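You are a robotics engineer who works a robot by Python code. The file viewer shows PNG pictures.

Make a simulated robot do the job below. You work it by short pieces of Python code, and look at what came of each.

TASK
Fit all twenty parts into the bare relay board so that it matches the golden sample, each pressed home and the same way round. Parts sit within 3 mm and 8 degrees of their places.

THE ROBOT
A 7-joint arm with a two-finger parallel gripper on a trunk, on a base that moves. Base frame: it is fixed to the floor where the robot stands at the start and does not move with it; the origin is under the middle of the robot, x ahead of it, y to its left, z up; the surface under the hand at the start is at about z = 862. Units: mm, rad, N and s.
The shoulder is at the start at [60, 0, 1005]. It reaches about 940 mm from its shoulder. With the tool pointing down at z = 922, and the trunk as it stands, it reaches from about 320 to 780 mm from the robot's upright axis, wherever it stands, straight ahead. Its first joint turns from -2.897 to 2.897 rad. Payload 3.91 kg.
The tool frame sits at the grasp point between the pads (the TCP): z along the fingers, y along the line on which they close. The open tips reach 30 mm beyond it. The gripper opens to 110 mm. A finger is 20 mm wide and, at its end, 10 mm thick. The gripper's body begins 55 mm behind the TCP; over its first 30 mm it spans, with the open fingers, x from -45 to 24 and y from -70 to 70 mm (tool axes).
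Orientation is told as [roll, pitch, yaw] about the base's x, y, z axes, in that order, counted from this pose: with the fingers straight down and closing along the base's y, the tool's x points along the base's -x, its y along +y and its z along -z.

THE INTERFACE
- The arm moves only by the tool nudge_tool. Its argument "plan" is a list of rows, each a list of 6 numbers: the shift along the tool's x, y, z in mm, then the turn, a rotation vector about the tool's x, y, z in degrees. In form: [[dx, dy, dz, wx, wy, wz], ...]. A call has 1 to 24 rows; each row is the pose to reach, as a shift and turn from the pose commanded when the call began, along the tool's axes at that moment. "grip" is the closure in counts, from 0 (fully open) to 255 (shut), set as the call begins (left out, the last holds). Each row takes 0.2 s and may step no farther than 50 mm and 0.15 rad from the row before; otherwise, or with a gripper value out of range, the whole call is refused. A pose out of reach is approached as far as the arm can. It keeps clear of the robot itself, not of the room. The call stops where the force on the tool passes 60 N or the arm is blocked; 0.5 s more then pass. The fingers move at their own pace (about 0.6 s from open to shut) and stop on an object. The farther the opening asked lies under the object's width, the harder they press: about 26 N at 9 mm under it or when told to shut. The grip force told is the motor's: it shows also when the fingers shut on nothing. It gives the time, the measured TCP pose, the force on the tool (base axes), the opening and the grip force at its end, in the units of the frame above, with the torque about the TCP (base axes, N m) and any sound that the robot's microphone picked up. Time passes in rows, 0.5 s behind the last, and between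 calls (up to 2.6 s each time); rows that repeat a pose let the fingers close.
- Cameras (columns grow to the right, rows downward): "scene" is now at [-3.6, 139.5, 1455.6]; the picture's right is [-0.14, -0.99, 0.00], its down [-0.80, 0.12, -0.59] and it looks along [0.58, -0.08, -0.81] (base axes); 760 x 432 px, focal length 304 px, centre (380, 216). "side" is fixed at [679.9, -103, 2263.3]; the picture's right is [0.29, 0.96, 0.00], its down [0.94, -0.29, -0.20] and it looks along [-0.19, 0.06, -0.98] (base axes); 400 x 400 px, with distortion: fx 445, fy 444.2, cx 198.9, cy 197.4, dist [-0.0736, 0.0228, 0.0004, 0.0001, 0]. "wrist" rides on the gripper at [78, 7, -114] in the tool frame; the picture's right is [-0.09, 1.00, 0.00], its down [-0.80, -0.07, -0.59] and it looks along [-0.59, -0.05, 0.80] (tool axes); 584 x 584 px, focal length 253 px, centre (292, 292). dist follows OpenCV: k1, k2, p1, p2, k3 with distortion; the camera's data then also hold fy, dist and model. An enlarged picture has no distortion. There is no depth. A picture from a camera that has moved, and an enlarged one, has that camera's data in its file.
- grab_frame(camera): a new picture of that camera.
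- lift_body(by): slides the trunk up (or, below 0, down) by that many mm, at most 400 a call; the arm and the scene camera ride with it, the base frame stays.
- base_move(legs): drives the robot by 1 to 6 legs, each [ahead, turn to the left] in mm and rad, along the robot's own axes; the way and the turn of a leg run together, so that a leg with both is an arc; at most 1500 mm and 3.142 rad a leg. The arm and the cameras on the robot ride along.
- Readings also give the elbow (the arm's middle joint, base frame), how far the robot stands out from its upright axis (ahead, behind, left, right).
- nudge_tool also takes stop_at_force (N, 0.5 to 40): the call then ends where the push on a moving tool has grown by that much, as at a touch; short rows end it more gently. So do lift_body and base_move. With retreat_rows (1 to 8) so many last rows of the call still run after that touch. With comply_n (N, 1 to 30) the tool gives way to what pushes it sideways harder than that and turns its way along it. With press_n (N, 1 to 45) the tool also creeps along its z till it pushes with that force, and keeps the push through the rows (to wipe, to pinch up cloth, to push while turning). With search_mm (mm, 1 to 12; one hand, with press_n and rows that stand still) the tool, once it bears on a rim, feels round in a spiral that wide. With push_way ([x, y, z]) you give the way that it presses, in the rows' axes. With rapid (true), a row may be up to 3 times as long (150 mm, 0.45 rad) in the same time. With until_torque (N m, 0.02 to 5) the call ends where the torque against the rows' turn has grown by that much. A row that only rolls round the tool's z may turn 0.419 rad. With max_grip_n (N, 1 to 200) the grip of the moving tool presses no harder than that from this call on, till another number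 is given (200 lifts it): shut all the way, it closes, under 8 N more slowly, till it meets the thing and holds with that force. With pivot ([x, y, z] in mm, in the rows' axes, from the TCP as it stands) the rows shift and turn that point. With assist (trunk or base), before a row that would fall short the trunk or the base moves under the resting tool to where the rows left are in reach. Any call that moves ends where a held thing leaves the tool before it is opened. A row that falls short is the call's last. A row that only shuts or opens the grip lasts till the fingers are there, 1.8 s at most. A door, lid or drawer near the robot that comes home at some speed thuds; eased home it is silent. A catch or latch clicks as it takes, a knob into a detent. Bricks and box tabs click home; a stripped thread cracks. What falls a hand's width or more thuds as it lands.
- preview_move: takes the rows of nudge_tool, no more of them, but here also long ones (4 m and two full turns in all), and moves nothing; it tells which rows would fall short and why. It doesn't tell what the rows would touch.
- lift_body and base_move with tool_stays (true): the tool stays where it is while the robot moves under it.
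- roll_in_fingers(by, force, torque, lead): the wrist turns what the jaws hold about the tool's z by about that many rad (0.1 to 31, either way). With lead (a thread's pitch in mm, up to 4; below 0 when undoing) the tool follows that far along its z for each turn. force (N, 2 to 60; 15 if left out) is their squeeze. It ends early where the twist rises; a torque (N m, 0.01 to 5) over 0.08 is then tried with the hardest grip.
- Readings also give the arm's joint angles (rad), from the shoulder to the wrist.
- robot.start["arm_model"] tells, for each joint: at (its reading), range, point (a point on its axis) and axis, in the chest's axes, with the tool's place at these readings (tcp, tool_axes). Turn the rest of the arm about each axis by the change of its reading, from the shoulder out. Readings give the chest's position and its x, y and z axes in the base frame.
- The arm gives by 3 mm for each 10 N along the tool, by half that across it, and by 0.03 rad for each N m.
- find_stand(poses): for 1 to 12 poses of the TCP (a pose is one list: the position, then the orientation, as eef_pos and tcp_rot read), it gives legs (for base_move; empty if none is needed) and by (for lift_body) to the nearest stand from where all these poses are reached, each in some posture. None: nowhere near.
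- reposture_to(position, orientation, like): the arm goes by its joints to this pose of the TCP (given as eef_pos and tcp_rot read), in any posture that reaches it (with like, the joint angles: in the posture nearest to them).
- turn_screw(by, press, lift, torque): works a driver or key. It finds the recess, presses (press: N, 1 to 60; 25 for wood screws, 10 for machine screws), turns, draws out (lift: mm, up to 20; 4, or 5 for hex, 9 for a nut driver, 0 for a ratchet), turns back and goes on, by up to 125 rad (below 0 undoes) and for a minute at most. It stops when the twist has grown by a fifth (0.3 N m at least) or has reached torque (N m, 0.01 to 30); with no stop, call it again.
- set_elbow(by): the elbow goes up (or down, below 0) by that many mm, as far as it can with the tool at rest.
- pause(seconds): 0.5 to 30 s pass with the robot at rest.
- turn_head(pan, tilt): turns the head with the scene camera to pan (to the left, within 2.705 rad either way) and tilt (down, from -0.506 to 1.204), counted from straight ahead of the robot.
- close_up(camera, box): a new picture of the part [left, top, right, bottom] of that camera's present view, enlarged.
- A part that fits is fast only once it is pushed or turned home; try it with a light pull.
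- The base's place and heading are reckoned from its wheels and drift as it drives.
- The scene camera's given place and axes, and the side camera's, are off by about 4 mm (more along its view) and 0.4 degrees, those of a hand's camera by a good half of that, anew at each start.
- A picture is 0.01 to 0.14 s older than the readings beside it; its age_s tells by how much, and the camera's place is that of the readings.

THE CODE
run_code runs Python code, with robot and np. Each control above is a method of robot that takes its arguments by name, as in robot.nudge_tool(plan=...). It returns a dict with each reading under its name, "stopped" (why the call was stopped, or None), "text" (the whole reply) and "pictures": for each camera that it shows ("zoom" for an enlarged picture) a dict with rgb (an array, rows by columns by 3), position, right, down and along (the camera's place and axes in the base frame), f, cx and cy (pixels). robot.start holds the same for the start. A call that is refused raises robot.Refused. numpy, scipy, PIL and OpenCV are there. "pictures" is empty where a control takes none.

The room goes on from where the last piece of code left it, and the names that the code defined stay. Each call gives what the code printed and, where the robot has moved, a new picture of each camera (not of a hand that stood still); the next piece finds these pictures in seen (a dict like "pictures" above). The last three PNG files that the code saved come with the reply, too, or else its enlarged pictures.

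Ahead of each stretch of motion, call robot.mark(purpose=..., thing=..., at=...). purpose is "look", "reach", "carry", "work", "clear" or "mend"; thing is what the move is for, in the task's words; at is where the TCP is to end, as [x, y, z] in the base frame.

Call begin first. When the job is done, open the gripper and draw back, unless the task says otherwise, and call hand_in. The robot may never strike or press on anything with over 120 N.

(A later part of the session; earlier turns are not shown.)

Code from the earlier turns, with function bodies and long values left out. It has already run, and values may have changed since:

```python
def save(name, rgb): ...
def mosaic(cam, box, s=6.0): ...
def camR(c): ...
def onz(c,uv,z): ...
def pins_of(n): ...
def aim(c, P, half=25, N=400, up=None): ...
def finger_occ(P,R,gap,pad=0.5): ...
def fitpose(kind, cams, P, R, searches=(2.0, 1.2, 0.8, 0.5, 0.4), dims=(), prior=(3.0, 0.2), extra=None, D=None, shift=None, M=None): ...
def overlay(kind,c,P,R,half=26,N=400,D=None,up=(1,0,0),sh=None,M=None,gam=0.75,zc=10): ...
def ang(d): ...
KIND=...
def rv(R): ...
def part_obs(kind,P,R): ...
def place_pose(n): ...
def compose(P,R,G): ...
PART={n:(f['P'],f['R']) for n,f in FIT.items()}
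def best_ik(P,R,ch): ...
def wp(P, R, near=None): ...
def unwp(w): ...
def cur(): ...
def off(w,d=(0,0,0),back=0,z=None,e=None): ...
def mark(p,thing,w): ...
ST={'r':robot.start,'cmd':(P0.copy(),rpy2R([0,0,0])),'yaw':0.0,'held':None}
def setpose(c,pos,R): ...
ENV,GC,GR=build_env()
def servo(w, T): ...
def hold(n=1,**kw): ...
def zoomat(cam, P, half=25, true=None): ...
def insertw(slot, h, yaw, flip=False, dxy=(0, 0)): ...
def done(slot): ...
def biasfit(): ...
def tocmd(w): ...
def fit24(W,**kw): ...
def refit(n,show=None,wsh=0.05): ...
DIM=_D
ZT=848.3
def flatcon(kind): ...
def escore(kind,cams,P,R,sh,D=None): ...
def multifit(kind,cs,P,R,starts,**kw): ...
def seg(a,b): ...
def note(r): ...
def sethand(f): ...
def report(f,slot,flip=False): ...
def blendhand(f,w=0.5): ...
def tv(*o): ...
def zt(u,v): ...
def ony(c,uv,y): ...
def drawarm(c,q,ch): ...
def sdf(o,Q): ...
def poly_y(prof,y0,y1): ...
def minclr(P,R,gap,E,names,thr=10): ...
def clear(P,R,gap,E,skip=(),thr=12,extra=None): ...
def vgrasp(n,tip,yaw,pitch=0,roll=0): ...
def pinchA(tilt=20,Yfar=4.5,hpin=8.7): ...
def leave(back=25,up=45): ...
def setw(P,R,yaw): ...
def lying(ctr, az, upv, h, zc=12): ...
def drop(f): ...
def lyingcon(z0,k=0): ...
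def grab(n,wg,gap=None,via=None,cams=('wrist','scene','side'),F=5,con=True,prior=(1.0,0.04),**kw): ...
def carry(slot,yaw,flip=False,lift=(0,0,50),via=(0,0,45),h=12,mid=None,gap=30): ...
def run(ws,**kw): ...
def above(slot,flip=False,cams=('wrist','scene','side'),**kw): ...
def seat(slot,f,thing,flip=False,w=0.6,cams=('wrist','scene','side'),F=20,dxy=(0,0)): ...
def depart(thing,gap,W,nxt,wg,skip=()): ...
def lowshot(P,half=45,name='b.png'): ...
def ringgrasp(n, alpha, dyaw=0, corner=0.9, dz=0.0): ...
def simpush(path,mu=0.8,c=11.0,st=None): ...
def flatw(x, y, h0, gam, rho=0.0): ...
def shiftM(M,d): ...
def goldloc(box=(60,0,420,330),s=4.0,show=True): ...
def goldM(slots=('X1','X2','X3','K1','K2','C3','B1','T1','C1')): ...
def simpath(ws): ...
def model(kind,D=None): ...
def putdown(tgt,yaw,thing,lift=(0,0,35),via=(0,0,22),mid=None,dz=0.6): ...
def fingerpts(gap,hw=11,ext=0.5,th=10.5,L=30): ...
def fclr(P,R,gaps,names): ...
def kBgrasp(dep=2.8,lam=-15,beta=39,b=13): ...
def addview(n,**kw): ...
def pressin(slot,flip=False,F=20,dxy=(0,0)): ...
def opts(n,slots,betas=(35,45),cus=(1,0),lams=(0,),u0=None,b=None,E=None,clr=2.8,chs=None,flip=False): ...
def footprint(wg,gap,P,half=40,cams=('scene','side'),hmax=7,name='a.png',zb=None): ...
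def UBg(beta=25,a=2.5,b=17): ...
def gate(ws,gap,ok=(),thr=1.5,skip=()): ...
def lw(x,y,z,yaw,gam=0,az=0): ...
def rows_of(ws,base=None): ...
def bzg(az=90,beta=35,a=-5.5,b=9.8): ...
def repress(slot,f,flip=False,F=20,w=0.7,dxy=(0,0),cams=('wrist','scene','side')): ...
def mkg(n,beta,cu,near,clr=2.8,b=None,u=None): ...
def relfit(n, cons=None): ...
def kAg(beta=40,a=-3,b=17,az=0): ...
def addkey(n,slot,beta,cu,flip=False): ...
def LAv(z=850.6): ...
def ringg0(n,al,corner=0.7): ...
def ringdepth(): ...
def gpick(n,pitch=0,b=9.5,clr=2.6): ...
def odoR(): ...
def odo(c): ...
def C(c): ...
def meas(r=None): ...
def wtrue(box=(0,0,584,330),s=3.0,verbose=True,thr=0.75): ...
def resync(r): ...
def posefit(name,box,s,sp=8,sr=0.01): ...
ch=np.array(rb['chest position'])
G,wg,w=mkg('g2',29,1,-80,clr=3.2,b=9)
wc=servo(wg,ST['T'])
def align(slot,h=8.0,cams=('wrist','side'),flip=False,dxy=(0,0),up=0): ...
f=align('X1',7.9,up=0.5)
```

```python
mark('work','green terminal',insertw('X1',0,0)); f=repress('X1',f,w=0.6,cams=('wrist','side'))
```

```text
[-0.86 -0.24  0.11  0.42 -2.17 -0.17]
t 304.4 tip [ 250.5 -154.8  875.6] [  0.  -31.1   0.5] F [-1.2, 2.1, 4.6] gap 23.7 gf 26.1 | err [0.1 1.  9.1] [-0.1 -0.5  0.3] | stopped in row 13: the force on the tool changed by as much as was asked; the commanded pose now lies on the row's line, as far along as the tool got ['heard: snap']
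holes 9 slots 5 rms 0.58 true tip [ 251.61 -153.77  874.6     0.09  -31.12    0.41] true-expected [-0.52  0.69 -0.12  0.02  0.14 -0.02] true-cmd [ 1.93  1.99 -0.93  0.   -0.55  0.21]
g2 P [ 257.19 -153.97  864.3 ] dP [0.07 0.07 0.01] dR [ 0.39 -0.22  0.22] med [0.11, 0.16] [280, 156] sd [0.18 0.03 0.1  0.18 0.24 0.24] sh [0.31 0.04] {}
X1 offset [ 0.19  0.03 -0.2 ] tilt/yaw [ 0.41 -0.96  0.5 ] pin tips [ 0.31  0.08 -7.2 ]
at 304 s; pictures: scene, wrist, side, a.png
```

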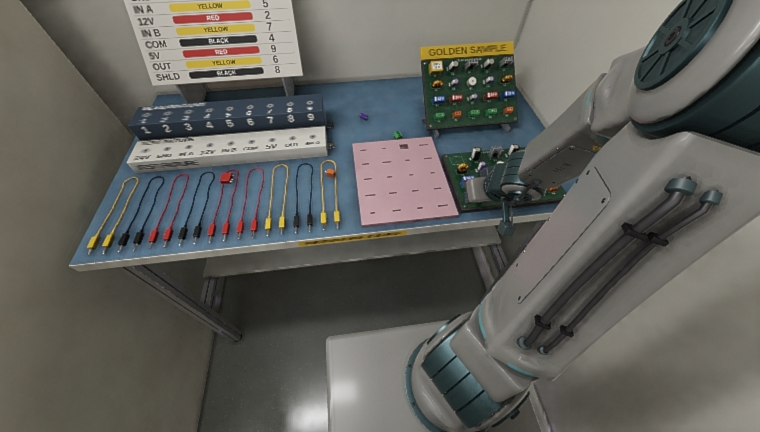

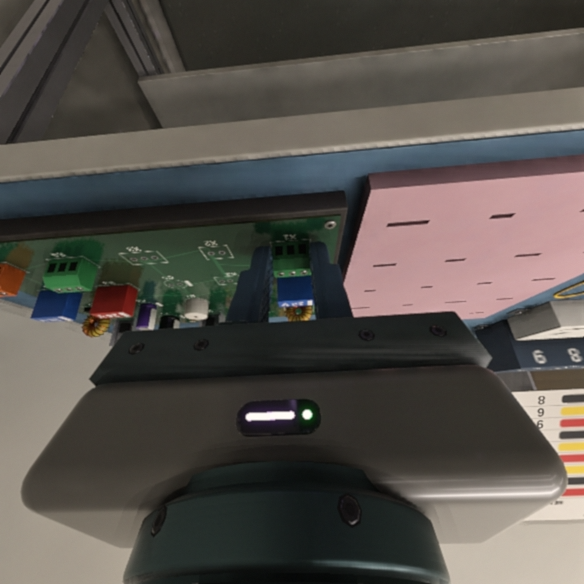

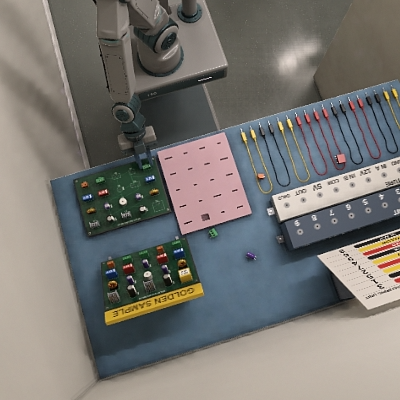

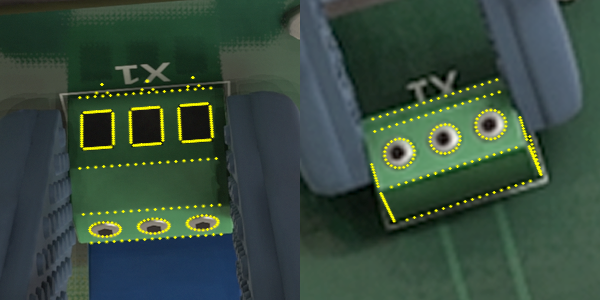

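```python
done('X1'); BIAS=biasfit()[0]
G,wg,w=mkg('pA',38,1,-135,clr=3.2,b=11.5); Pi,Ri=compose(*place_pose('C5'),G); print(wg,fclr(*unwp(wg),(w,w+6),('table',)),clear(*unwp(wg),w+7,ENV,skip=('pA',),thr=20),best_ik(*unwp(wg),ch)[0],wp(Pi,Ri),clear(Pi,Ri,w+5,ENV,thr=12),best_ik(Pi,Ri,ch)[0])
c=cur(); a=off(c,(0,0,20),back=10)
W=[a,off(a,(10,5,30)),lw(440,-30,940,-62,22,-140),tocmd(off(wg,(-14,-10,50))),tocmd(off(wg,(0,0,22)))]
ws,rp=fit24(W)
if gate(ws,31,ok=('X1','board'),thr=3):
    mark('clear','green terminal',a); r=hold(1,gap=31)
    mark('reach','purple capacitor',wg); r=run(ws[:4],rapid=rp); r=run(ws[4:],rapid=rp,gap=23); wtrue(); im,f=refit('pA',wsh=0.4); save('a.png',im)
```

```text
[ 629.44   80.24  859.12   -0.     51.99 -134.76] {'table': np.float64(1.148328160756023)} {'fing/table': 1.2} 1.0878306453722817 [ 298.9  -258.43  876.      0.    -38.      7.96] {'fing/board': 4.4} 0.3880720585890405
23 {'fing/X1': (1.4, 0)} (0.11, 0, 4) every row is in reach
t 305.4 tip [ 250.4 -154.9  875.6] [  0.  -31.1   0.5] F [-0.2, 0.5, -0.1] gap 30.9 gf 0.1 | err [ 0.5  0.9 -0.1] [-0.1 -0.5  0.3] |  ['mean force: [-0.43, 0.05, 0.06]']
t 306.8 tip [ 297.8 -124.3  936.6] [  4.5 -22.6 -13.8] F [-0.7, -0.4, 0.1] gap 30.9 gf 0.0 | err [ 1.5 -0.5  1.2] [-0.3  0.1 -0.3] |  []
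t 310.9 tip [627.5  85.8 879.8] [  -0.2   52.3 -135. ] F [0.6, 0.9, 0.7] gap 22.8 gf 0.0 | err [ 0.7  5.7 -1.1] [ 0.3 -0.1 -0.1] |  []
  (resync position)
holes 0 slots 0 rms 0.00 true tip [ 629.18   83.91  880.22   -0.01   52.24 -135.04] true-expected [0. 0. 0. 0. 0. 0.] true-cmd [ 1.74 -1.88  0.5  -0.01  0.26 -0.28]
pA P [637.4   88.39 856.04] dP [-0.13 -0.01  0.05] dR [-0.35 -0.63 -0.05] med [0.12, 0.14, 0.1, 0.14, 0.05, 0.09] sh [-0.52  0.83  0.07 -0.22  0.13  0.    0.18  0.03  0.4   0.12  0.09  0.09]
at 311 s; pictures: scene, wrist, side, a.png
```

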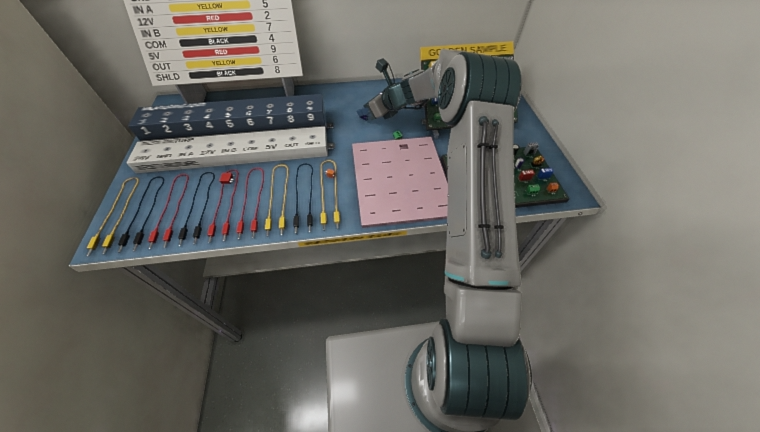

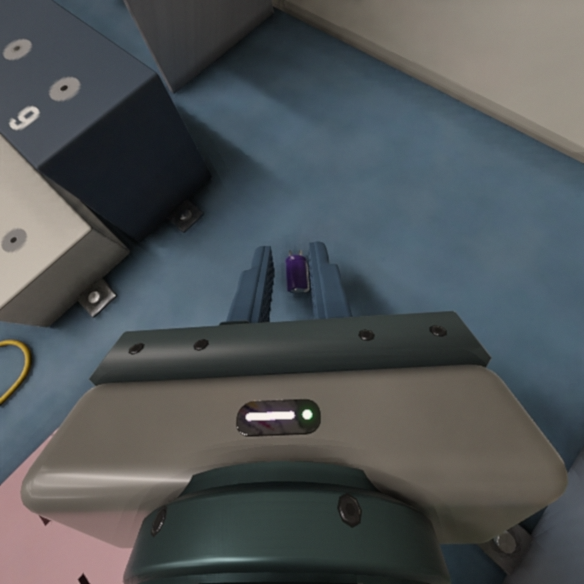

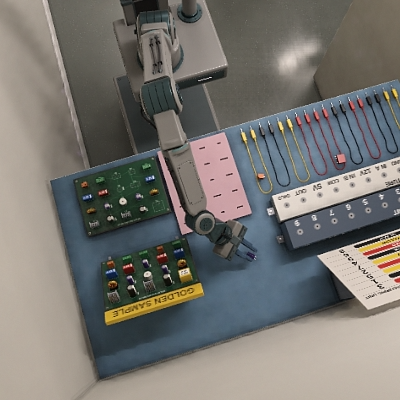

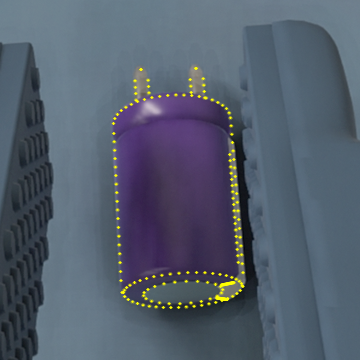

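```python
f=relfit('pA',lambda P,R,D:[R[2,2]/0.003]); print(f['P']); PART['pA']=(f['P'],f['R'])
G,wg,w=mkg('pA',38,1,-135,clr=3.4,b=11.5); wc=servo(wg,ST['T']); f=grab('pA',wg,via=off(wc,(0,0,14)),F=3)
```

```text
pA rel dP [-0.76  0.04 -1.07] [-0.17  0.05 -0.04] [0.08] [0.09 0.1  0.39 0.16 0.16 0.49]
[636.64  88.43 854.97]
t 312.6 tip [627.6  79.3 859.2] [   0.3   51.9 -134.3] F [-0.1, -0.3, 0.3] gap 22.8 gf 0.1 | err [ 0.8 -2.9  1.3] [-0.1 -0.2 -0. ] |  []
  (resync position)
t 313.2 tip [627.7  79.4 858.9] [   0.3   51.9 -134.3] F [-0.2, -0.1, -0.1] gap 14.8 gf 26.4 | err [ 0.1  0.1 -0.3] [-0.1 -0.2 -0. ] |  ['mean force: [0.07, -0.36, -0.12]']
holes 0 slots 0 rms 0.00 true tip [ 630.66   78.2   858.66    0.55   51.87 -134.17] true-expected [0. 0. 0. 0. 0. 0.] true-cmd [ 3.12 -1.08 -0.48  0.54  0.09  0.39]
pA P [638.86  87.51 856.52] dP [ 2.22 -0.91  1.55] dR [2.33 0.45 0.74] med [0.13, 0.14, 0.14] [131, 19, 77] sd [0.09 0.1  0.29 0.24 0.38 1.11] sh [ 0.05  0.2  -0.1  -0.62] {}
in hand [ 5.97 -0.71 41.06] [2.33 0.45 0.74]
at 313 s; pictures: scene, wrist, side, a.png
```

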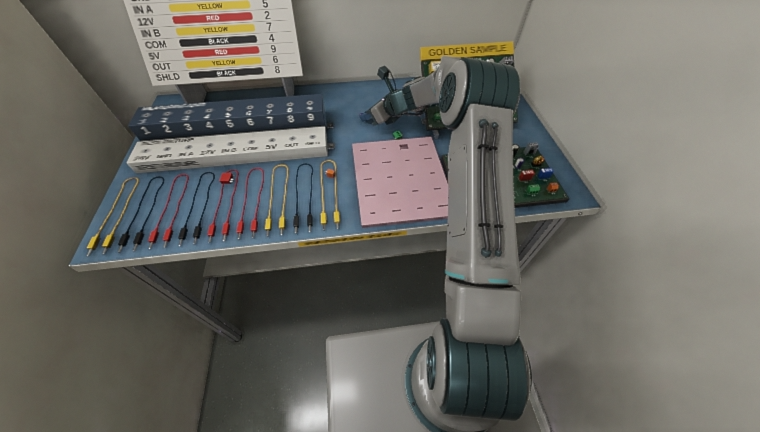

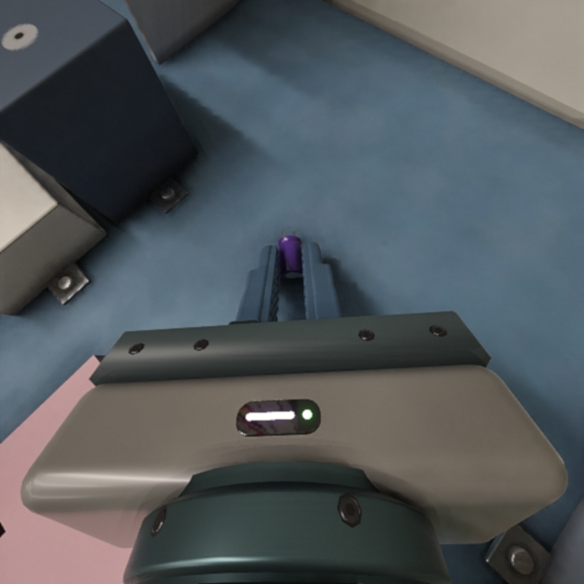

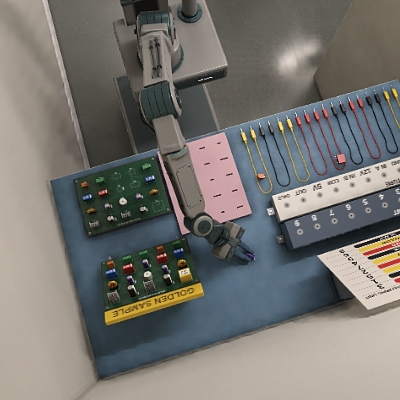

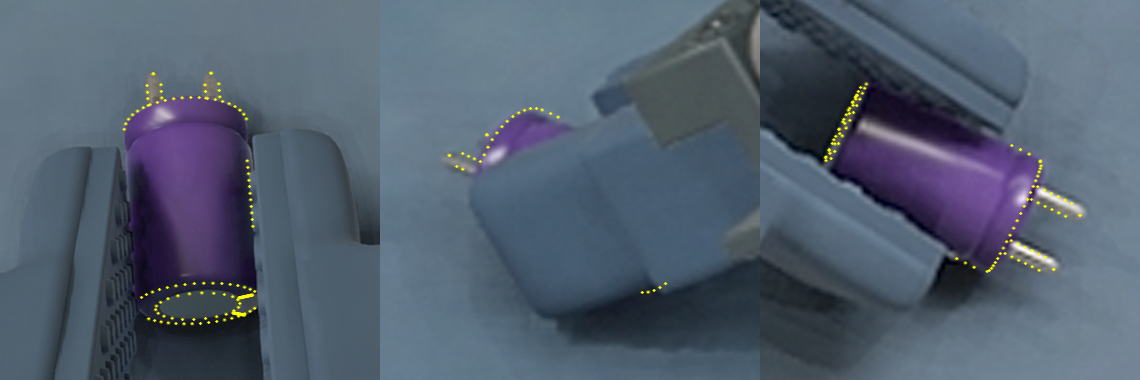

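```python
w1=insertw('C5',11,8); print(w1,clear(*unwp(insertw('C5',0,8)),21,ENV,thr=12))
W=[off(cur(),(-4,-4,50)),lw(440,-100,945,-62,25,-140),tocmd(off(w1,(3,6,48))),tocmd(w1)]
ws,rp=fit24(W)
if gate(ws,15,ok=('table','board'),thr=3):
    mark('carry','purple capacitor',insertw('C5',0,8)); r=run(ws,rapid=rp); print(r['joint angles'],r['elbow']); f=above('C5')
```

```text
[ 299.5  -257.8   887.84    0.61  -39.51    9.09] {'fing/board': 4.9}
23 {} (0.4, 22, 4) every row is in reach
t 318.2 tip [ 298.3 -258.1  891.2] [  0.8 -39.5   8.9] F [-0.2, -0.2, 0.7] gap 14.8 gf 26.0 | err [-1.  -0.6  1.1] [ 0.1  0.1 -0.1] |  []
[1.449, 0.506, 0.792, 2.175, 0.853, 0.269, -1.749] [-81.0, -198.6, 1323.6]
holes 11 slots 0 rms 0.63 true tip [ 299.6  -257.86  889.31    0.9   -39.38    8.8 ] true-expected [ 0.14  0.11 -0.2   0.07  0.02 -0.1 ] true-cmd [ 0.68 -0.04 -1.26  0.29  0.13 -0.29]
pA P [ 302.83 -257.79  876.72] dP [ 0.78  0.23 -0.25] dR [-0.06 -1.59 -5.94] med [0.06, 0.12, 0.08] [133, 6, 131] sd [0.18 0.05 0.07 0.18 0.25 0.56] sh [-0.08 -0.04 -0.28 -0.16] {}
C5 offset [ 0.83  0.21 12.22] tilt/yaw [ 0.15 -1.44 -6.05] pin tips [1.01 0.22 5.22]
at 318 s; pictures: scene, wrist, side, a.png
```

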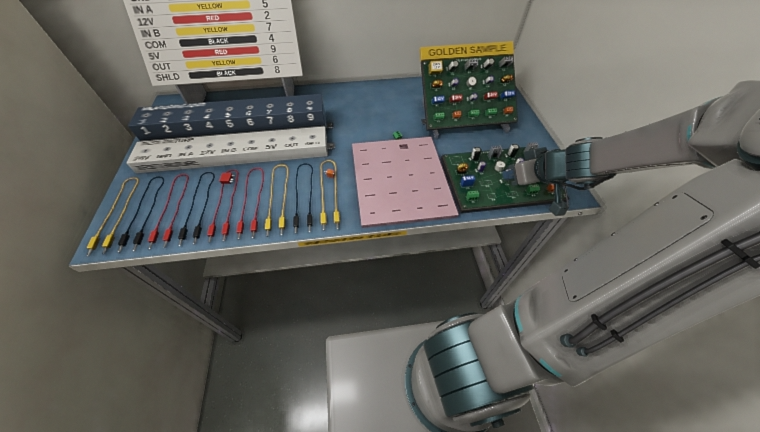

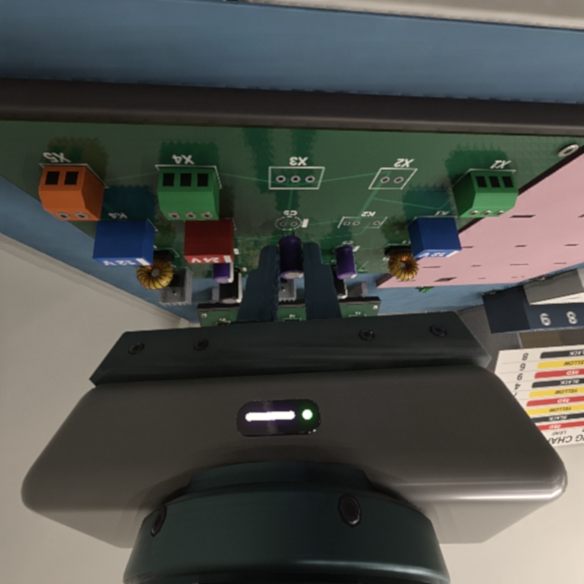

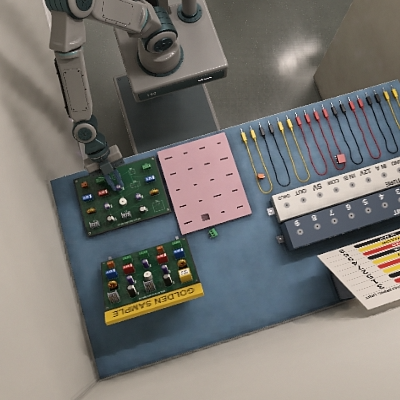

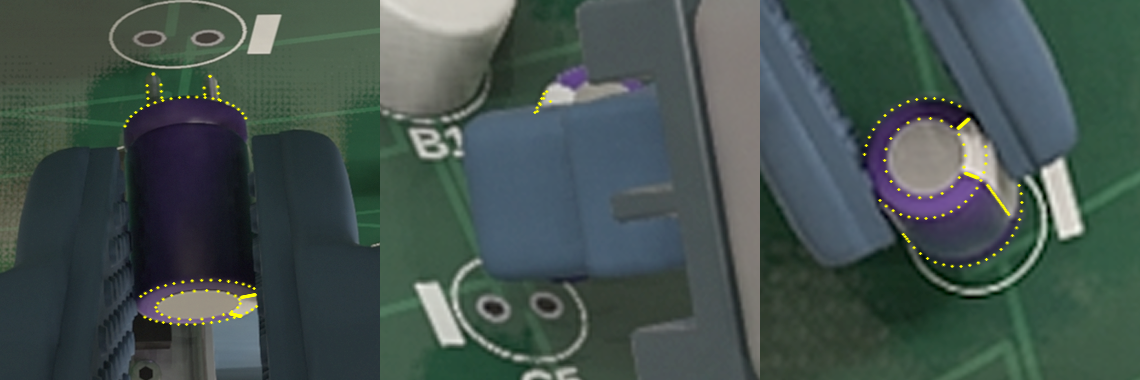

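```python
z=lowshot(np.array([600,-205,862.]),half=90,name='b.png'); blendhand(f,0.9); mark('work','purple capacitor',insertw('C5',0,15)); f=align('C5',8.8)
```

```text
t 319.0 tip [ 298.1 -258.1  885.8] [  0.6 -38.2  14.3] F [0.0, 1.0, 0.9] gap 14.8 gf 26.7 | err [-0.4  0.3 -1.4] [-0.1 -0.  -0.3] |  []
holes 11 slots 2 rms 0.74 true tip [ 298.98 -258.17  885.16    0.58  -38.17   14.32] true-expected [-0.3  -0.15 -1.19  0.    0.06 -0.08] true-cmd [ 0.67 -0.02 -1.48 -0.16  0.04 -0.13]
pA P [ 301.75 -258.06  872.54] dP [-0.12 -0.1   0.  ] dR [ 0.14  0.11 -0.33] med [0.09, 0.06] [134, 131] sd [0.19 0.07 0.08 0.2  0.26 0.57] sh [-0.1   0.05] {}
C5 offset [-0.25 -0.06  8.04] tilt/yaw [-0.19 -0.04 -0.45] pin tips [-0.24 -0.08  1.04]
at 319 s; pictures: scene, wrist, side, b.png, a.png
```

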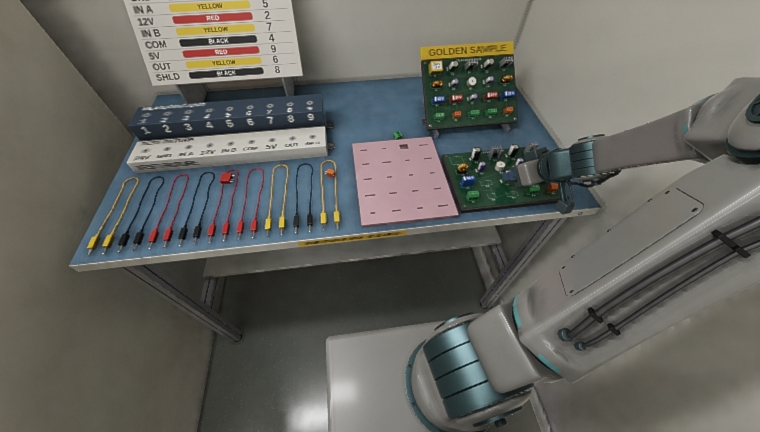

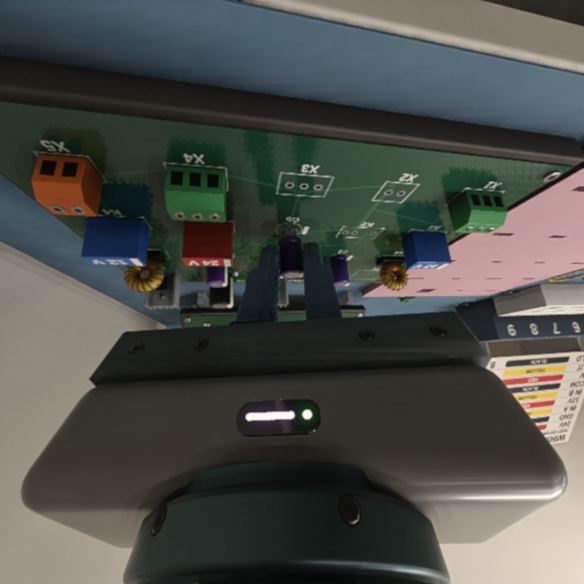

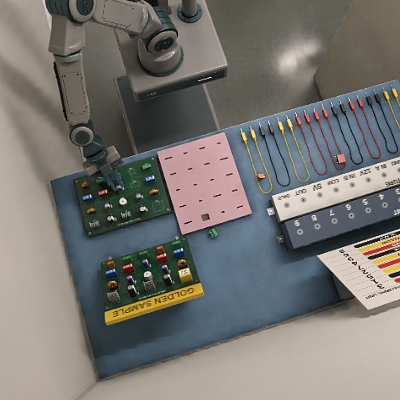

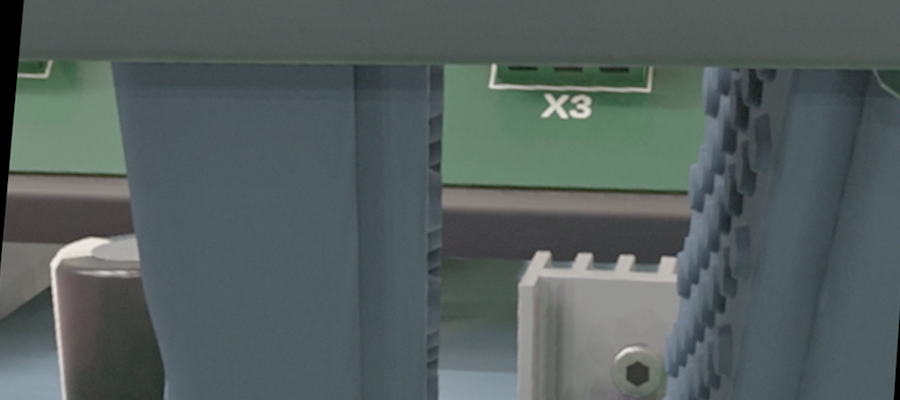

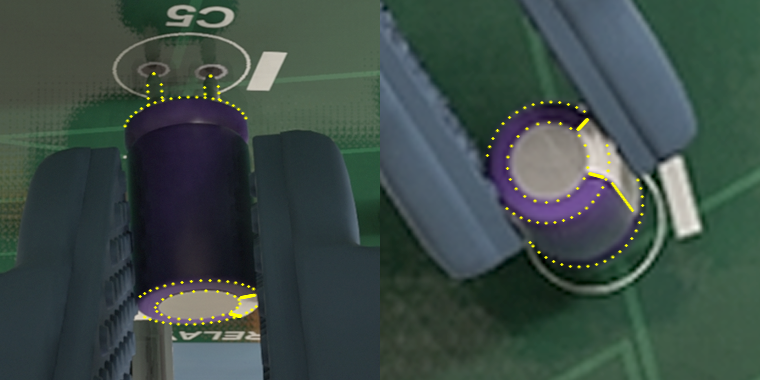

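```python
f=repress('C5',f,w=0.4,cams=('wrist','side')); z=lowshot(np.array([600,-205,862.]),half=90,name='b.png'); print(ST['wc']['position'])
```

```text
[ 0.2  -0.07  0.3   0.37  0.04  0.02]
t 322.2 tip [ 299.4 -258.7  877.9] [  1.5 -38.8  14.4] F [-0.5, 3.1, 3.5] gap 14.7 gf 26.1 | err [-0.4 -1.   9.1] [ 0.4 -0.5  0.1] | stopped in row 13: the force on the tool changed by as much as was asked; the commanded pose now lies on the row's line, as far along as the tool got ['heard: snap']
holes 8 slots 0 rms 0.35 true tip [ 299.47 -258.87  876.95    1.71  -38.77   14.36] true-expected [ 0.44 -0.64 -0.   -0.02  0.17 -0.12] true-cmd [ 0.38 -0.81 -0.96  0.6  -0.6  -0.12]
pA P [ 302.38 -258.08  864.69] dP [-0.01  0.35  0.34] dR [0.53 0.17 0.24] med [0.05, 0.07] [121, 129] sd [0.2  0.09 0.09 0.22 0.27 0.6 ] sh [-0.23  0.13] {}
C5 offset [ 0.38 -0.08  0.19] tilt/yaw [ 1.26 -0.31  0.72] pin tips [ 0.42  0.07 -6.81]
[ 150.04 -293.48  942.04]
at 322 s; pictures: scene, wrist, side, a.png, b.png
```

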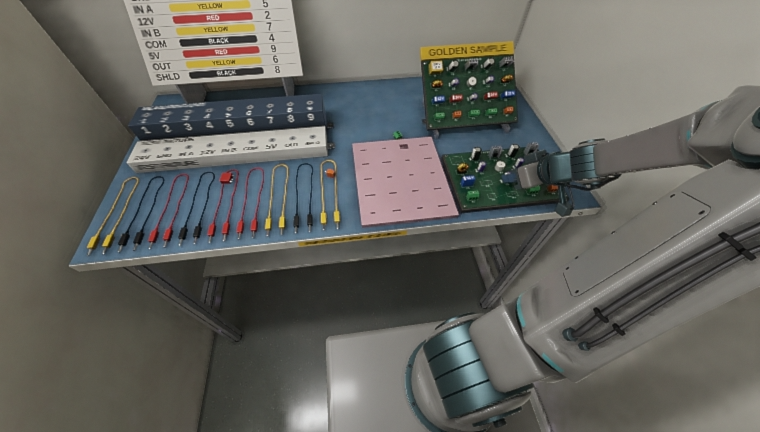

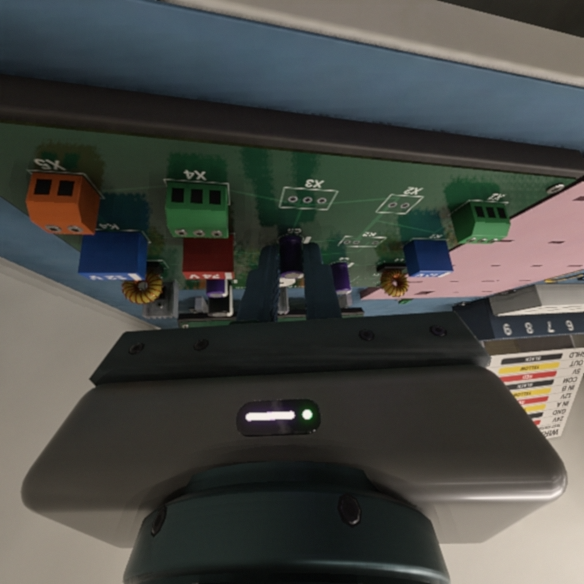

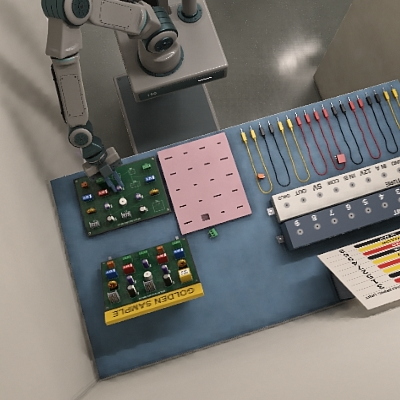

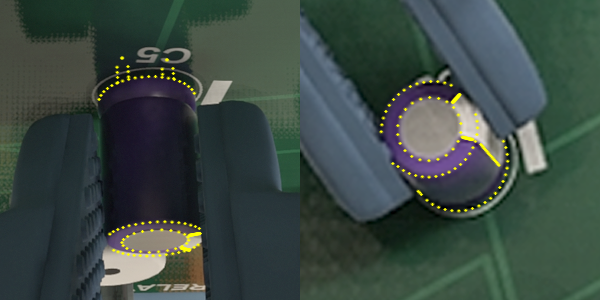

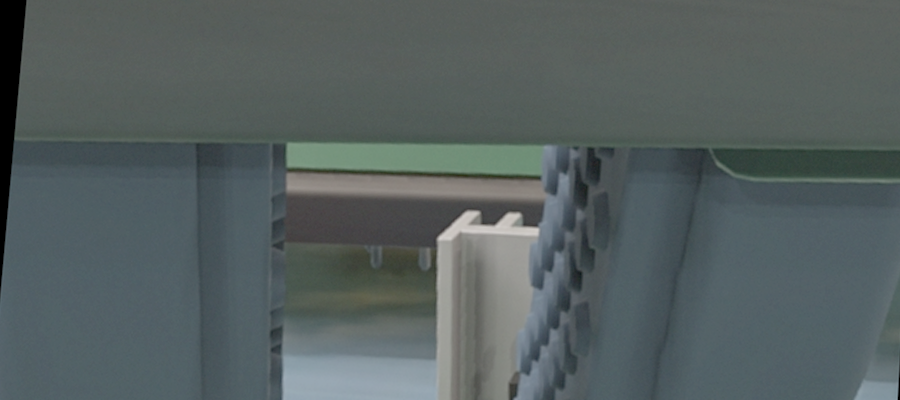

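```python
done('C5'); TZ=z; v=aim(z,np.array([600,-192,850.]),18,900,up=(0,0,1)); save('b.png',np.clip(255*(v['rgb'][250:650]/255.)**0.45,0,255)); print(pins_of('T1'))
v0=aim(z,np.array([600,-205,862.]),90,900,up=(0,0,1))
print([onz(v0,(u,w+250),ZT+0.2).round(1) for u,w in[(377,268),(425,271),(369,251)]])
```

```text
[(8, 10), (8, -10), (-8, 5), (-8, -5)]
[array([ 595.4, -191. ,  848.5]), array([ 594.3, -201. ,  848.5]), array([ 612.2, -185.5,  848.5])]
at 322 s; pictures: b.png
```

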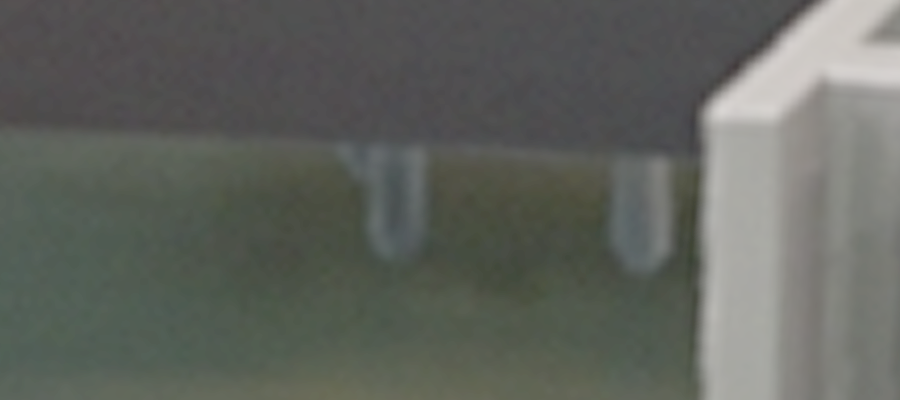

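```python
PART['T']=(np.array([603.,-196,855.3]),np.eye(3)); ENV['T']=part_obs('T',*PART['T'])
G,wg,w=mkg('oB',38,1,-112,clr=5.5,b=9.5); Pi,Ri=compose(*place_pose('X2'),G); print(wg,w,fclr(*unwp(wg),(w,w+6),('table',)),clear(*unwp(wg),w+7,ENV,skip=('oB',),thr=20),best_ik(*unwp(wg),ch)[0],wp(Pi,Ri),clear(Pi,Ri,w+5,ENV,thr=12),best_ik(Pi,Ri,ch)[0])
c=cur(); a=off(c,(0,0,22),back=10)
W=[a,off(a,(4,10,30)),lw(365,0,945,-55,30,-135),tocmd(off(wg,(-6,-14,52))),tocmd(off(wg,(0,0,25)))]
ws,rp=fit24(W)
if gate(ws,22,ok=('C5','board'),thr=3):
    mark('clear','purple capacitor',a); r=hold(1,gap=22)
    mark('reach','orange terminal',wg); r=run(ws,rapid=rp); wtrue(); im,f=refit('oB',wsh=0.3); save('a.png',im)
```

```text
[ 393.92  192.13  861.88    0.34   51.75 -111.72] 13.7 {'table': np.float64(3.8565431924113227)} {'fing/table': 3.9} 0.5652091771835046 [ 257.   -210.88  874.      0.    -38.     90.  ] {'fing/board': 2.4} 0.7846461429865539
23 {'fing/C5': (2.4, 0)} (0.45, 0, 4) every row is in reach
t 323.1 tip [ 299.3 -258.8  877.8] [  1.6 -38.8  14.3] F [0.4, 0.4, -0.3] gap 21.5 gf 0.1 | err [ 0.  -0.9 -0.3] [ 0.5 -0.5  0.1] |  ['mean force: [-0.1, 0.14, 0.17]']
t 328.1 tip [392.  191.6 889.1] [   0.3   51.7 -111.7] F [-0.8, 0.2, 0.2] gap 21.5 gf 0.0 | err [ 0.9 -0.4  2.6] [-0.   0.   0.1] |  []
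holes 0 slots 0 rms 0.00 true tip [ 392.99  190.43  888.2     0.36   51.72 -111.7 ] true-expected [0. 0. 0. 0. 0. 0.] true-cmd [ 1.43 -1.41  0.6   0.02 -0.03  0.02]
oB P [397.52 200.85 856.92] dP [ 0.03 -0.06 -0.04] dR [-0.03  0.01  0.05] med [0.07, 0.12, 0.13, 0.12, 0.05, 0.09, 0.08] sh [ 0.54  0.34  0.1   0.04 -0.02  0.25  0.    0.09  0.16  0.09 -0.02 -0.08  0.15  0.37]
at 328 s; pictures: scene, wrist, side, a.png
```

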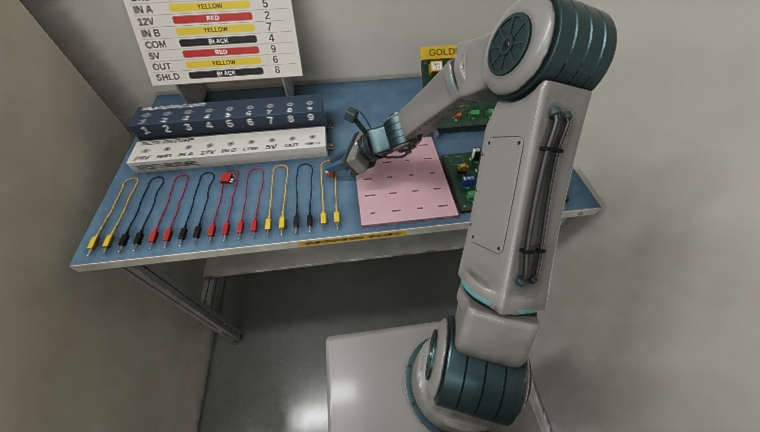

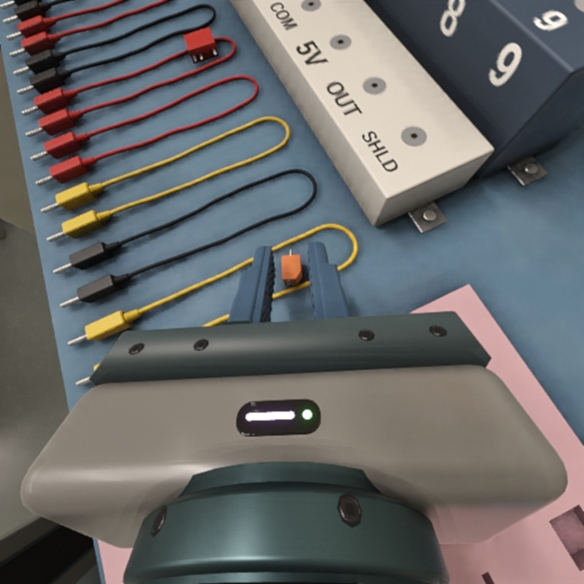

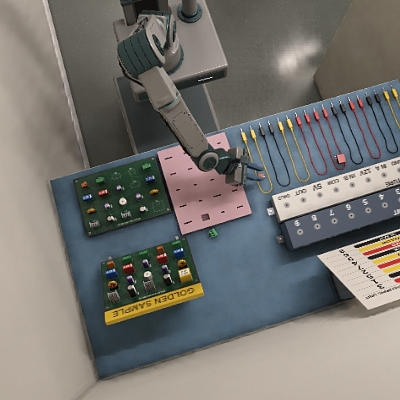

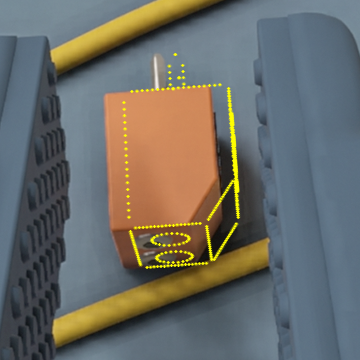

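```python
def relfit(n,cons=None,rng=(-3,-1.5,0,1.5,3),show='b.png'):
    P,R=PART[n]; ctr=P+R@[0,0,DIM[KIND[n]].get('h',30)/2-3]; z=zoomat('wrist',ctr,32,ST['wc']); c=aim(z,ctr,30,560); c['name']='wrist'; c['occ']=finger_occ(*ST['T'],ST['r']['finger_gap']); best=None
    for a in rng:
        for b in(-1.5,0,1.5):
            f=fitpose(KIND[n],[c],P+a*np.array(ST['wc']['right'])+b*np.array(ST['wc']['down']),R,searches=(1.2,0.8,0.5,0.3),shift=[1e-3],prior=(1.5,0.01),extra=cons); s=escore(KIND[n],[c],f['P'],f['R'],f['sh'])[0]
            if best is None or s>best[0]: best=(s,f)
    f=best[1]; print(n,'rel dP',f['P']-P,np.degrees(rv(f['R']@R.T)),f['med'],f['sd']); save(show,overlay(KIND[n],c,f['P'],f['R'],half=24,N=360,up=None)); return f
f=relfit('oB',lambda P,R,D:[R[2,2]/0.003,R[2,0]/0.003]); print(f['P'])
```

```text
oB rel dP [-1.99  0.09  0.75] [0.18 0.05 0.5 ] [0.07] [0.04 0.13 0.38 0.14 0.16 0.12]
[395.53 200.94 857.67]
at 328 s; pictures: b.png
```

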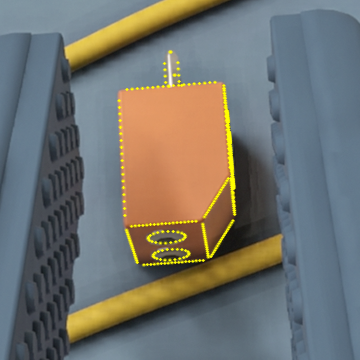

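```python
PART['oB']=(f['P'],f['R']); G,wg,w=mkg('oB',38,1,-112,clr=6.5,b=9.8); wc=servo(wg,ST['T']); f=grab('oB',wg,via=off(wc,(0,0,15)),F=3,cams=('wrist','side'))
if f:
    w1=insertw('X2',11,90); print(w1,clear(*unwp(insertw('X2',0,90)),19,ENV,thr=12))
    W=[off(cur(),(0,0,50)),lw(330,-20,935,-10,30,-80),tocmd(off(w1,(3,8,46))),tocmd(w1)]
    ws,rp=fit24(W)
    if gate(ws,13,ok=('table','board'),thr=3):
        mark('carry','orange terminal',insertw('X2',0,90)); r=run(ws,rapid=rp); print(r['joint angles'],r['elbow']); f=above('X2')
```

```text
t 329.9 tip [391.2 192.3 864.1] [   0.2   52.1 -111.3] F [-0.5, 0.8, -0.2] gap 21.5 gf 0.2 | err [ 0.6 -1.   1. ] [ 0.2 -0.1  0. ] |  []
t 330.4 tip [391.1 192.4 863.9] [   0.2   52.1 -111.3] F [0.1, 0.0, -0.1] gap 12.9 gf 26.1 | err [ 0.3 -0.5  0.4] [ 0.2 -0.1  0. ] |  ['mean force: [0.32, -0.17, 0.19]']
holes 0 slots 0 rms 0.00 true tip [ 393.1   192.9   862.03    0.44   52.27 -111.06] true-expected [0. 0. 0. 0. 0. 0.] true-cmd [ 2.33  0.05 -1.35  0.31  0.37  0.27]
oB P [396.18 201.77 856.43] dP [ 0.65  0.83 -1.23] dR [-0.4  -0.04  0.35] med [0.13, 0.1] [123, 91] sd [0.06 0.15 0.35 0.27 0.23 0.3 ] sh [ 0.04 -0.22] {}
in hand [ 1.32 -0.4  40.84] [-0.4  -0.04  0.35]
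[ 256.66 -211.51  884.93    0.42  -37.24   89.74] {'fing/board': 2.3}
24 {} (0.56, 0, 4) every row is in reach
t 335.7 tip [ 253.2 -209.8  885.4] [  0.7 -37.2  89.4] F [-0.2, 0.1, -0.1] gap 12.9 gf 25.9 | err [-0.8 -0.7 -1.7] [ 0.   0.3 -0.1] |  []
[1.278, 0.752, 0.763, 1.744, 0.042, 1.192, -2.155] [-25.1, -254.5, 1264.8]
holes 9 slots 0 rms 0.62 true tip [ 255.98 -211.6   883.91    0.79  -37.2    89.39] true-expected [-0.02 -0.29 -0.62  0.01 -0.06 -0.04] true-cmd [ 2.24 -2.18 -2.52  0.37  0.05 -0.35]
oB P [ 256.37 -205.43  874.07] dP [ 0.09  0.67 -0.41] dR [-0.82 -0.41 -0.12] med [0.06, 0.11, 0.12] [122, 241, 149] sd [0.03 0.15 0.07 0.16 0.15 0.19] sh [ 0.15  0.25  0.   -0.14] {}
X2 offset [-0.63  0.57  9.57] tilt/yaw [-0.86 -0.11 -0.25] pin tips [-0.61  0.47  2.57]
at 336 s; pictures: scene, wrist, side, a.png
```

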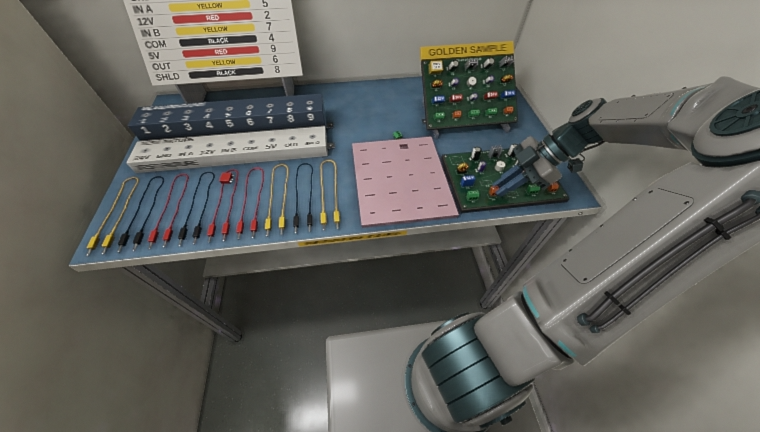

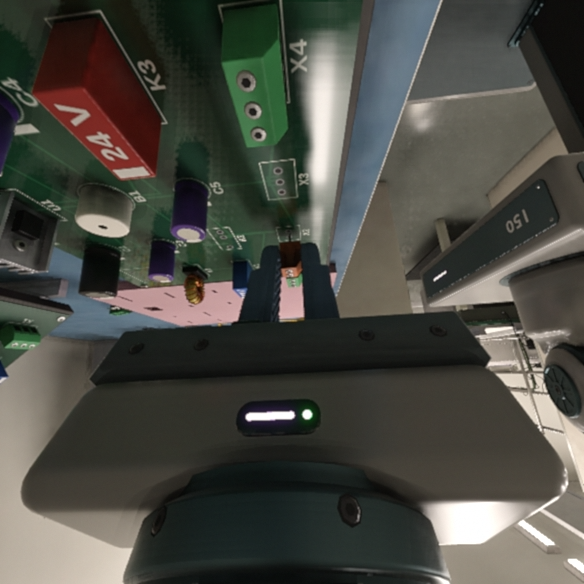

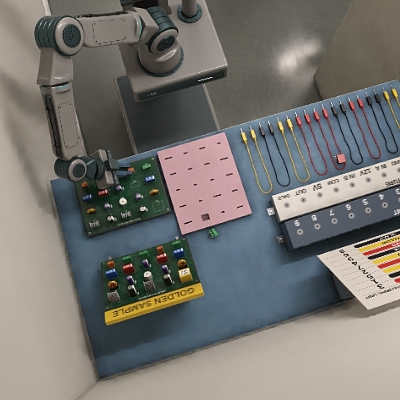

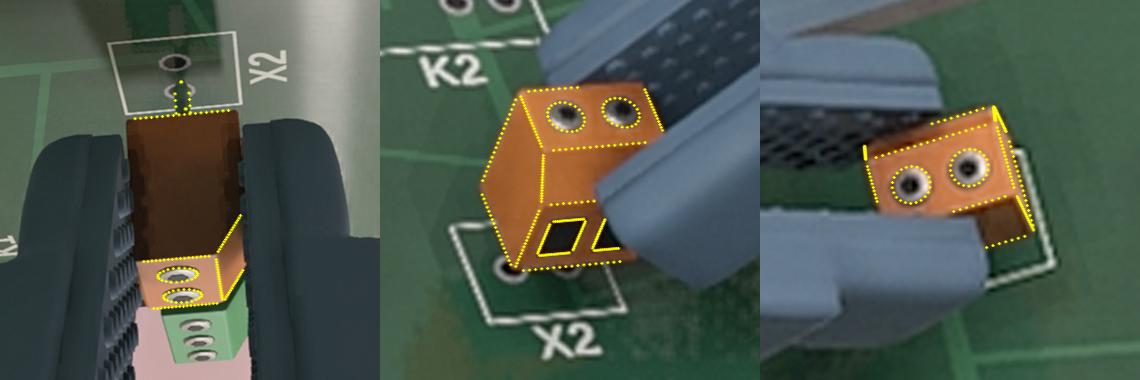

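```python
ROB1=setpose(mosaic('wrist',[390,0,584,330],2.5),ST['wc']['position'],camR(ST['wc'])); save('b.png',np.clip(255*(ROB1['rgb']/255.)**0.55,0,255))
f=seat('X2',f,'orange terminal',w=0.8)
```

```text
t 339.2 tip [ 255.3 -210.9  875. ] [  0.5 -37.9  90. ] F [0.2, -1.9, 0.6] gap 12.9 gf 26.1 | err [ 0.9 -2.   7.4] [-0.  -0.   0.1] | stopped in row 14: the force on the tool changed by as much as was asked; the commanded pose now lies on the row's line, as far along as the tool got ['heard: snap']
holes 7 slots 0 rms 0.77 true tip [ 256.6  -212.02  873.91    0.43  -37.78   90.02] true-expected [-0.5  -0.56 -0.59  0.04  0.15 -0.06] true-cmd [ 2.19 -2.73 -1.32 -0.03  0.16  0.08]
oB P [ 256.73 -205.64  864.31] dP [-0.25  0.23  0.09] dR [-0.02  0.83  0.  ] med [0.04, 0.12, 0.13] [115, 237, 151] sd [0.04 0.16 0.07 0.15 0.21 0.19] sh [ 0.06  0.21  0.06 -0.1 ] {}
X2 offset [-0.27  0.36 -0.19] tilt/yaw [-0.14  0.51  0.19] pin tips [-0.33  0.34 -7.19]
at 339 s; pictures: scene, wrist, side, b.png, a.png
```

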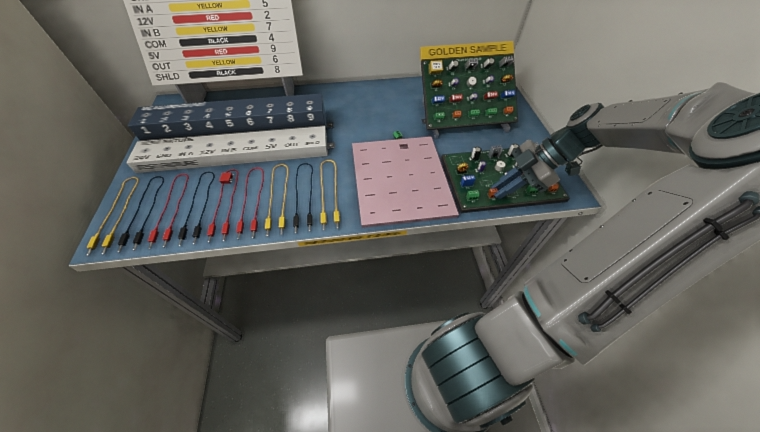

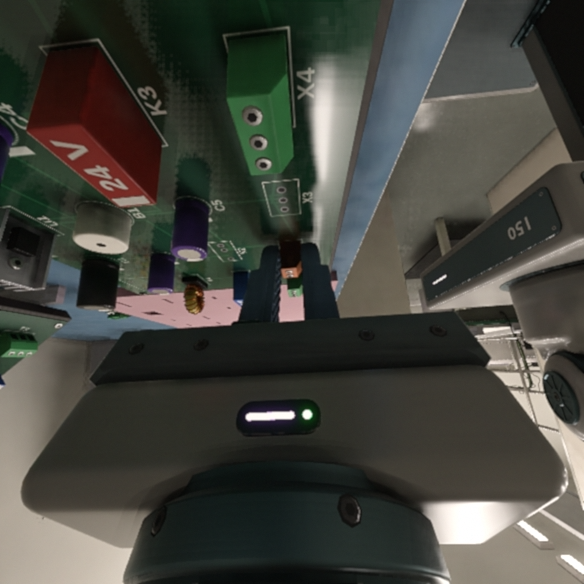

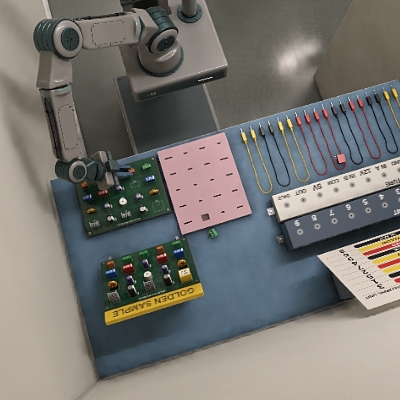

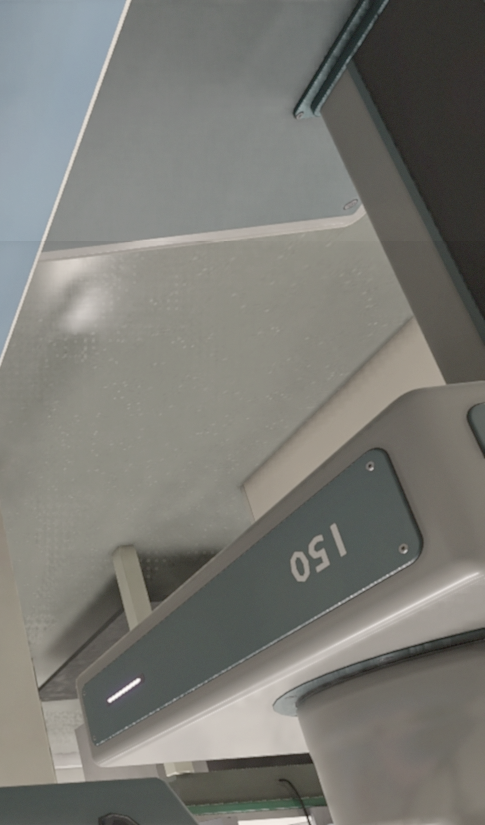

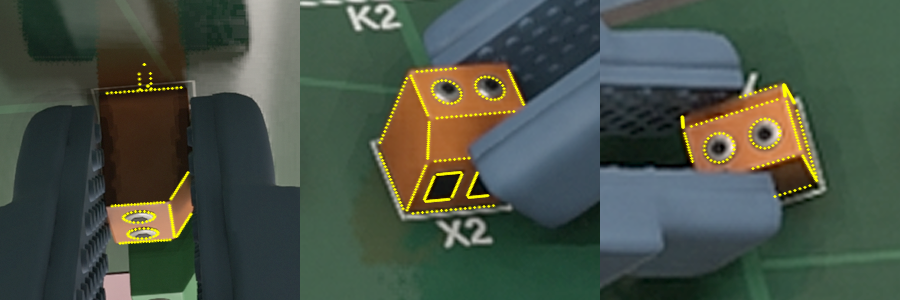

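```python
done('X2'); BIAS=biasfit()[0]; print(ENV['foam'],ENV['g1'])
def g1pose(Zc,lat,az,beta=37,gap=32,clr=3.4):
    # lowest finger corner at Zc along the part, foam-side inner face 'lat' off the part's side
    P,R=PART['g1']; Zw=np.array([R[0,2],R[1,2],0]); Zw/=np.linalg.norm(Zw); side=np.array([Zw[1],-Zw[0],0])   # away from foam
    a=ang(az); s=np.array([a[1],-a[0],0]); b=np.radians(beta); corner=P+Zc*Zw-(12.35+lat)*side; corner[2]=ZT+clr
    tip=corner+gap/2*s-10*np.sin(b)*a+[0,0,10*np.cos(b)]; return np.r_[tip,0,90-beta,az]
for az in(94,98,102,106):
    for Zc in(-6,-4,-2):
        best=max((min(d.values()),lat,d) for lat in np.arange(0,5,0.25) for d in[fclr(*unwp(g1pose(Zc,lat,az)),(32,),('foam','g1'))])
        print(az,Zc,round(best[0],2),best[1])
w=g1pose(-4,1.5,102); print(w,best_ik(*unwp(w),ch)[0],clear(*unwp(w),32,ENV,thr=15))
```

```text
[(array([358.  ,   8.95, 854.25]), array([[1., 0., 0.],
       [0., 1., 0.],
       [0., 0., 1.]]), array([144.  , 117.15,   5.95]))] [(array([525.66, -11.07, 855.03]), array([[ 0.01, -0.96, -0.27],
       [-0.01, -0.27,  0.96],
       [-1.  , -0.  , -0.01]]), array([ 6.85, 12.35,  9.4 ])), (array([529.12, -23.5 , 855.16]), array([[ 0.01, -0.96, -0.27],
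       [-0.01, -0.27,  0.96],
       [-1.  , -0.  , -0.01]]), array([1. , 8.6, 3.5]))]
94 -6 0.69 3.75
94 -4 0.45 3.5
94 -2 0.22 3.25
98 -6 0.79 3.0
98 -4 0.49 2.75
98 -2 0.27 2.25
102 -6 0.98 2.0
102 -4 0.69 1.75
102 -2 0.4 1.5
106 -6 1.03 1.0
106 -4 0.76 0.75
106 -2 0.5 0.5
[532.81 -30.24 859.69   0.    53.   102.  ] 0.9613561493164013 {'fing/table': 1.7, 'fing/foam': 1.4, 'fing/g1': 0.6}
at 339 s; pictures: none, as the robot has not moved
```

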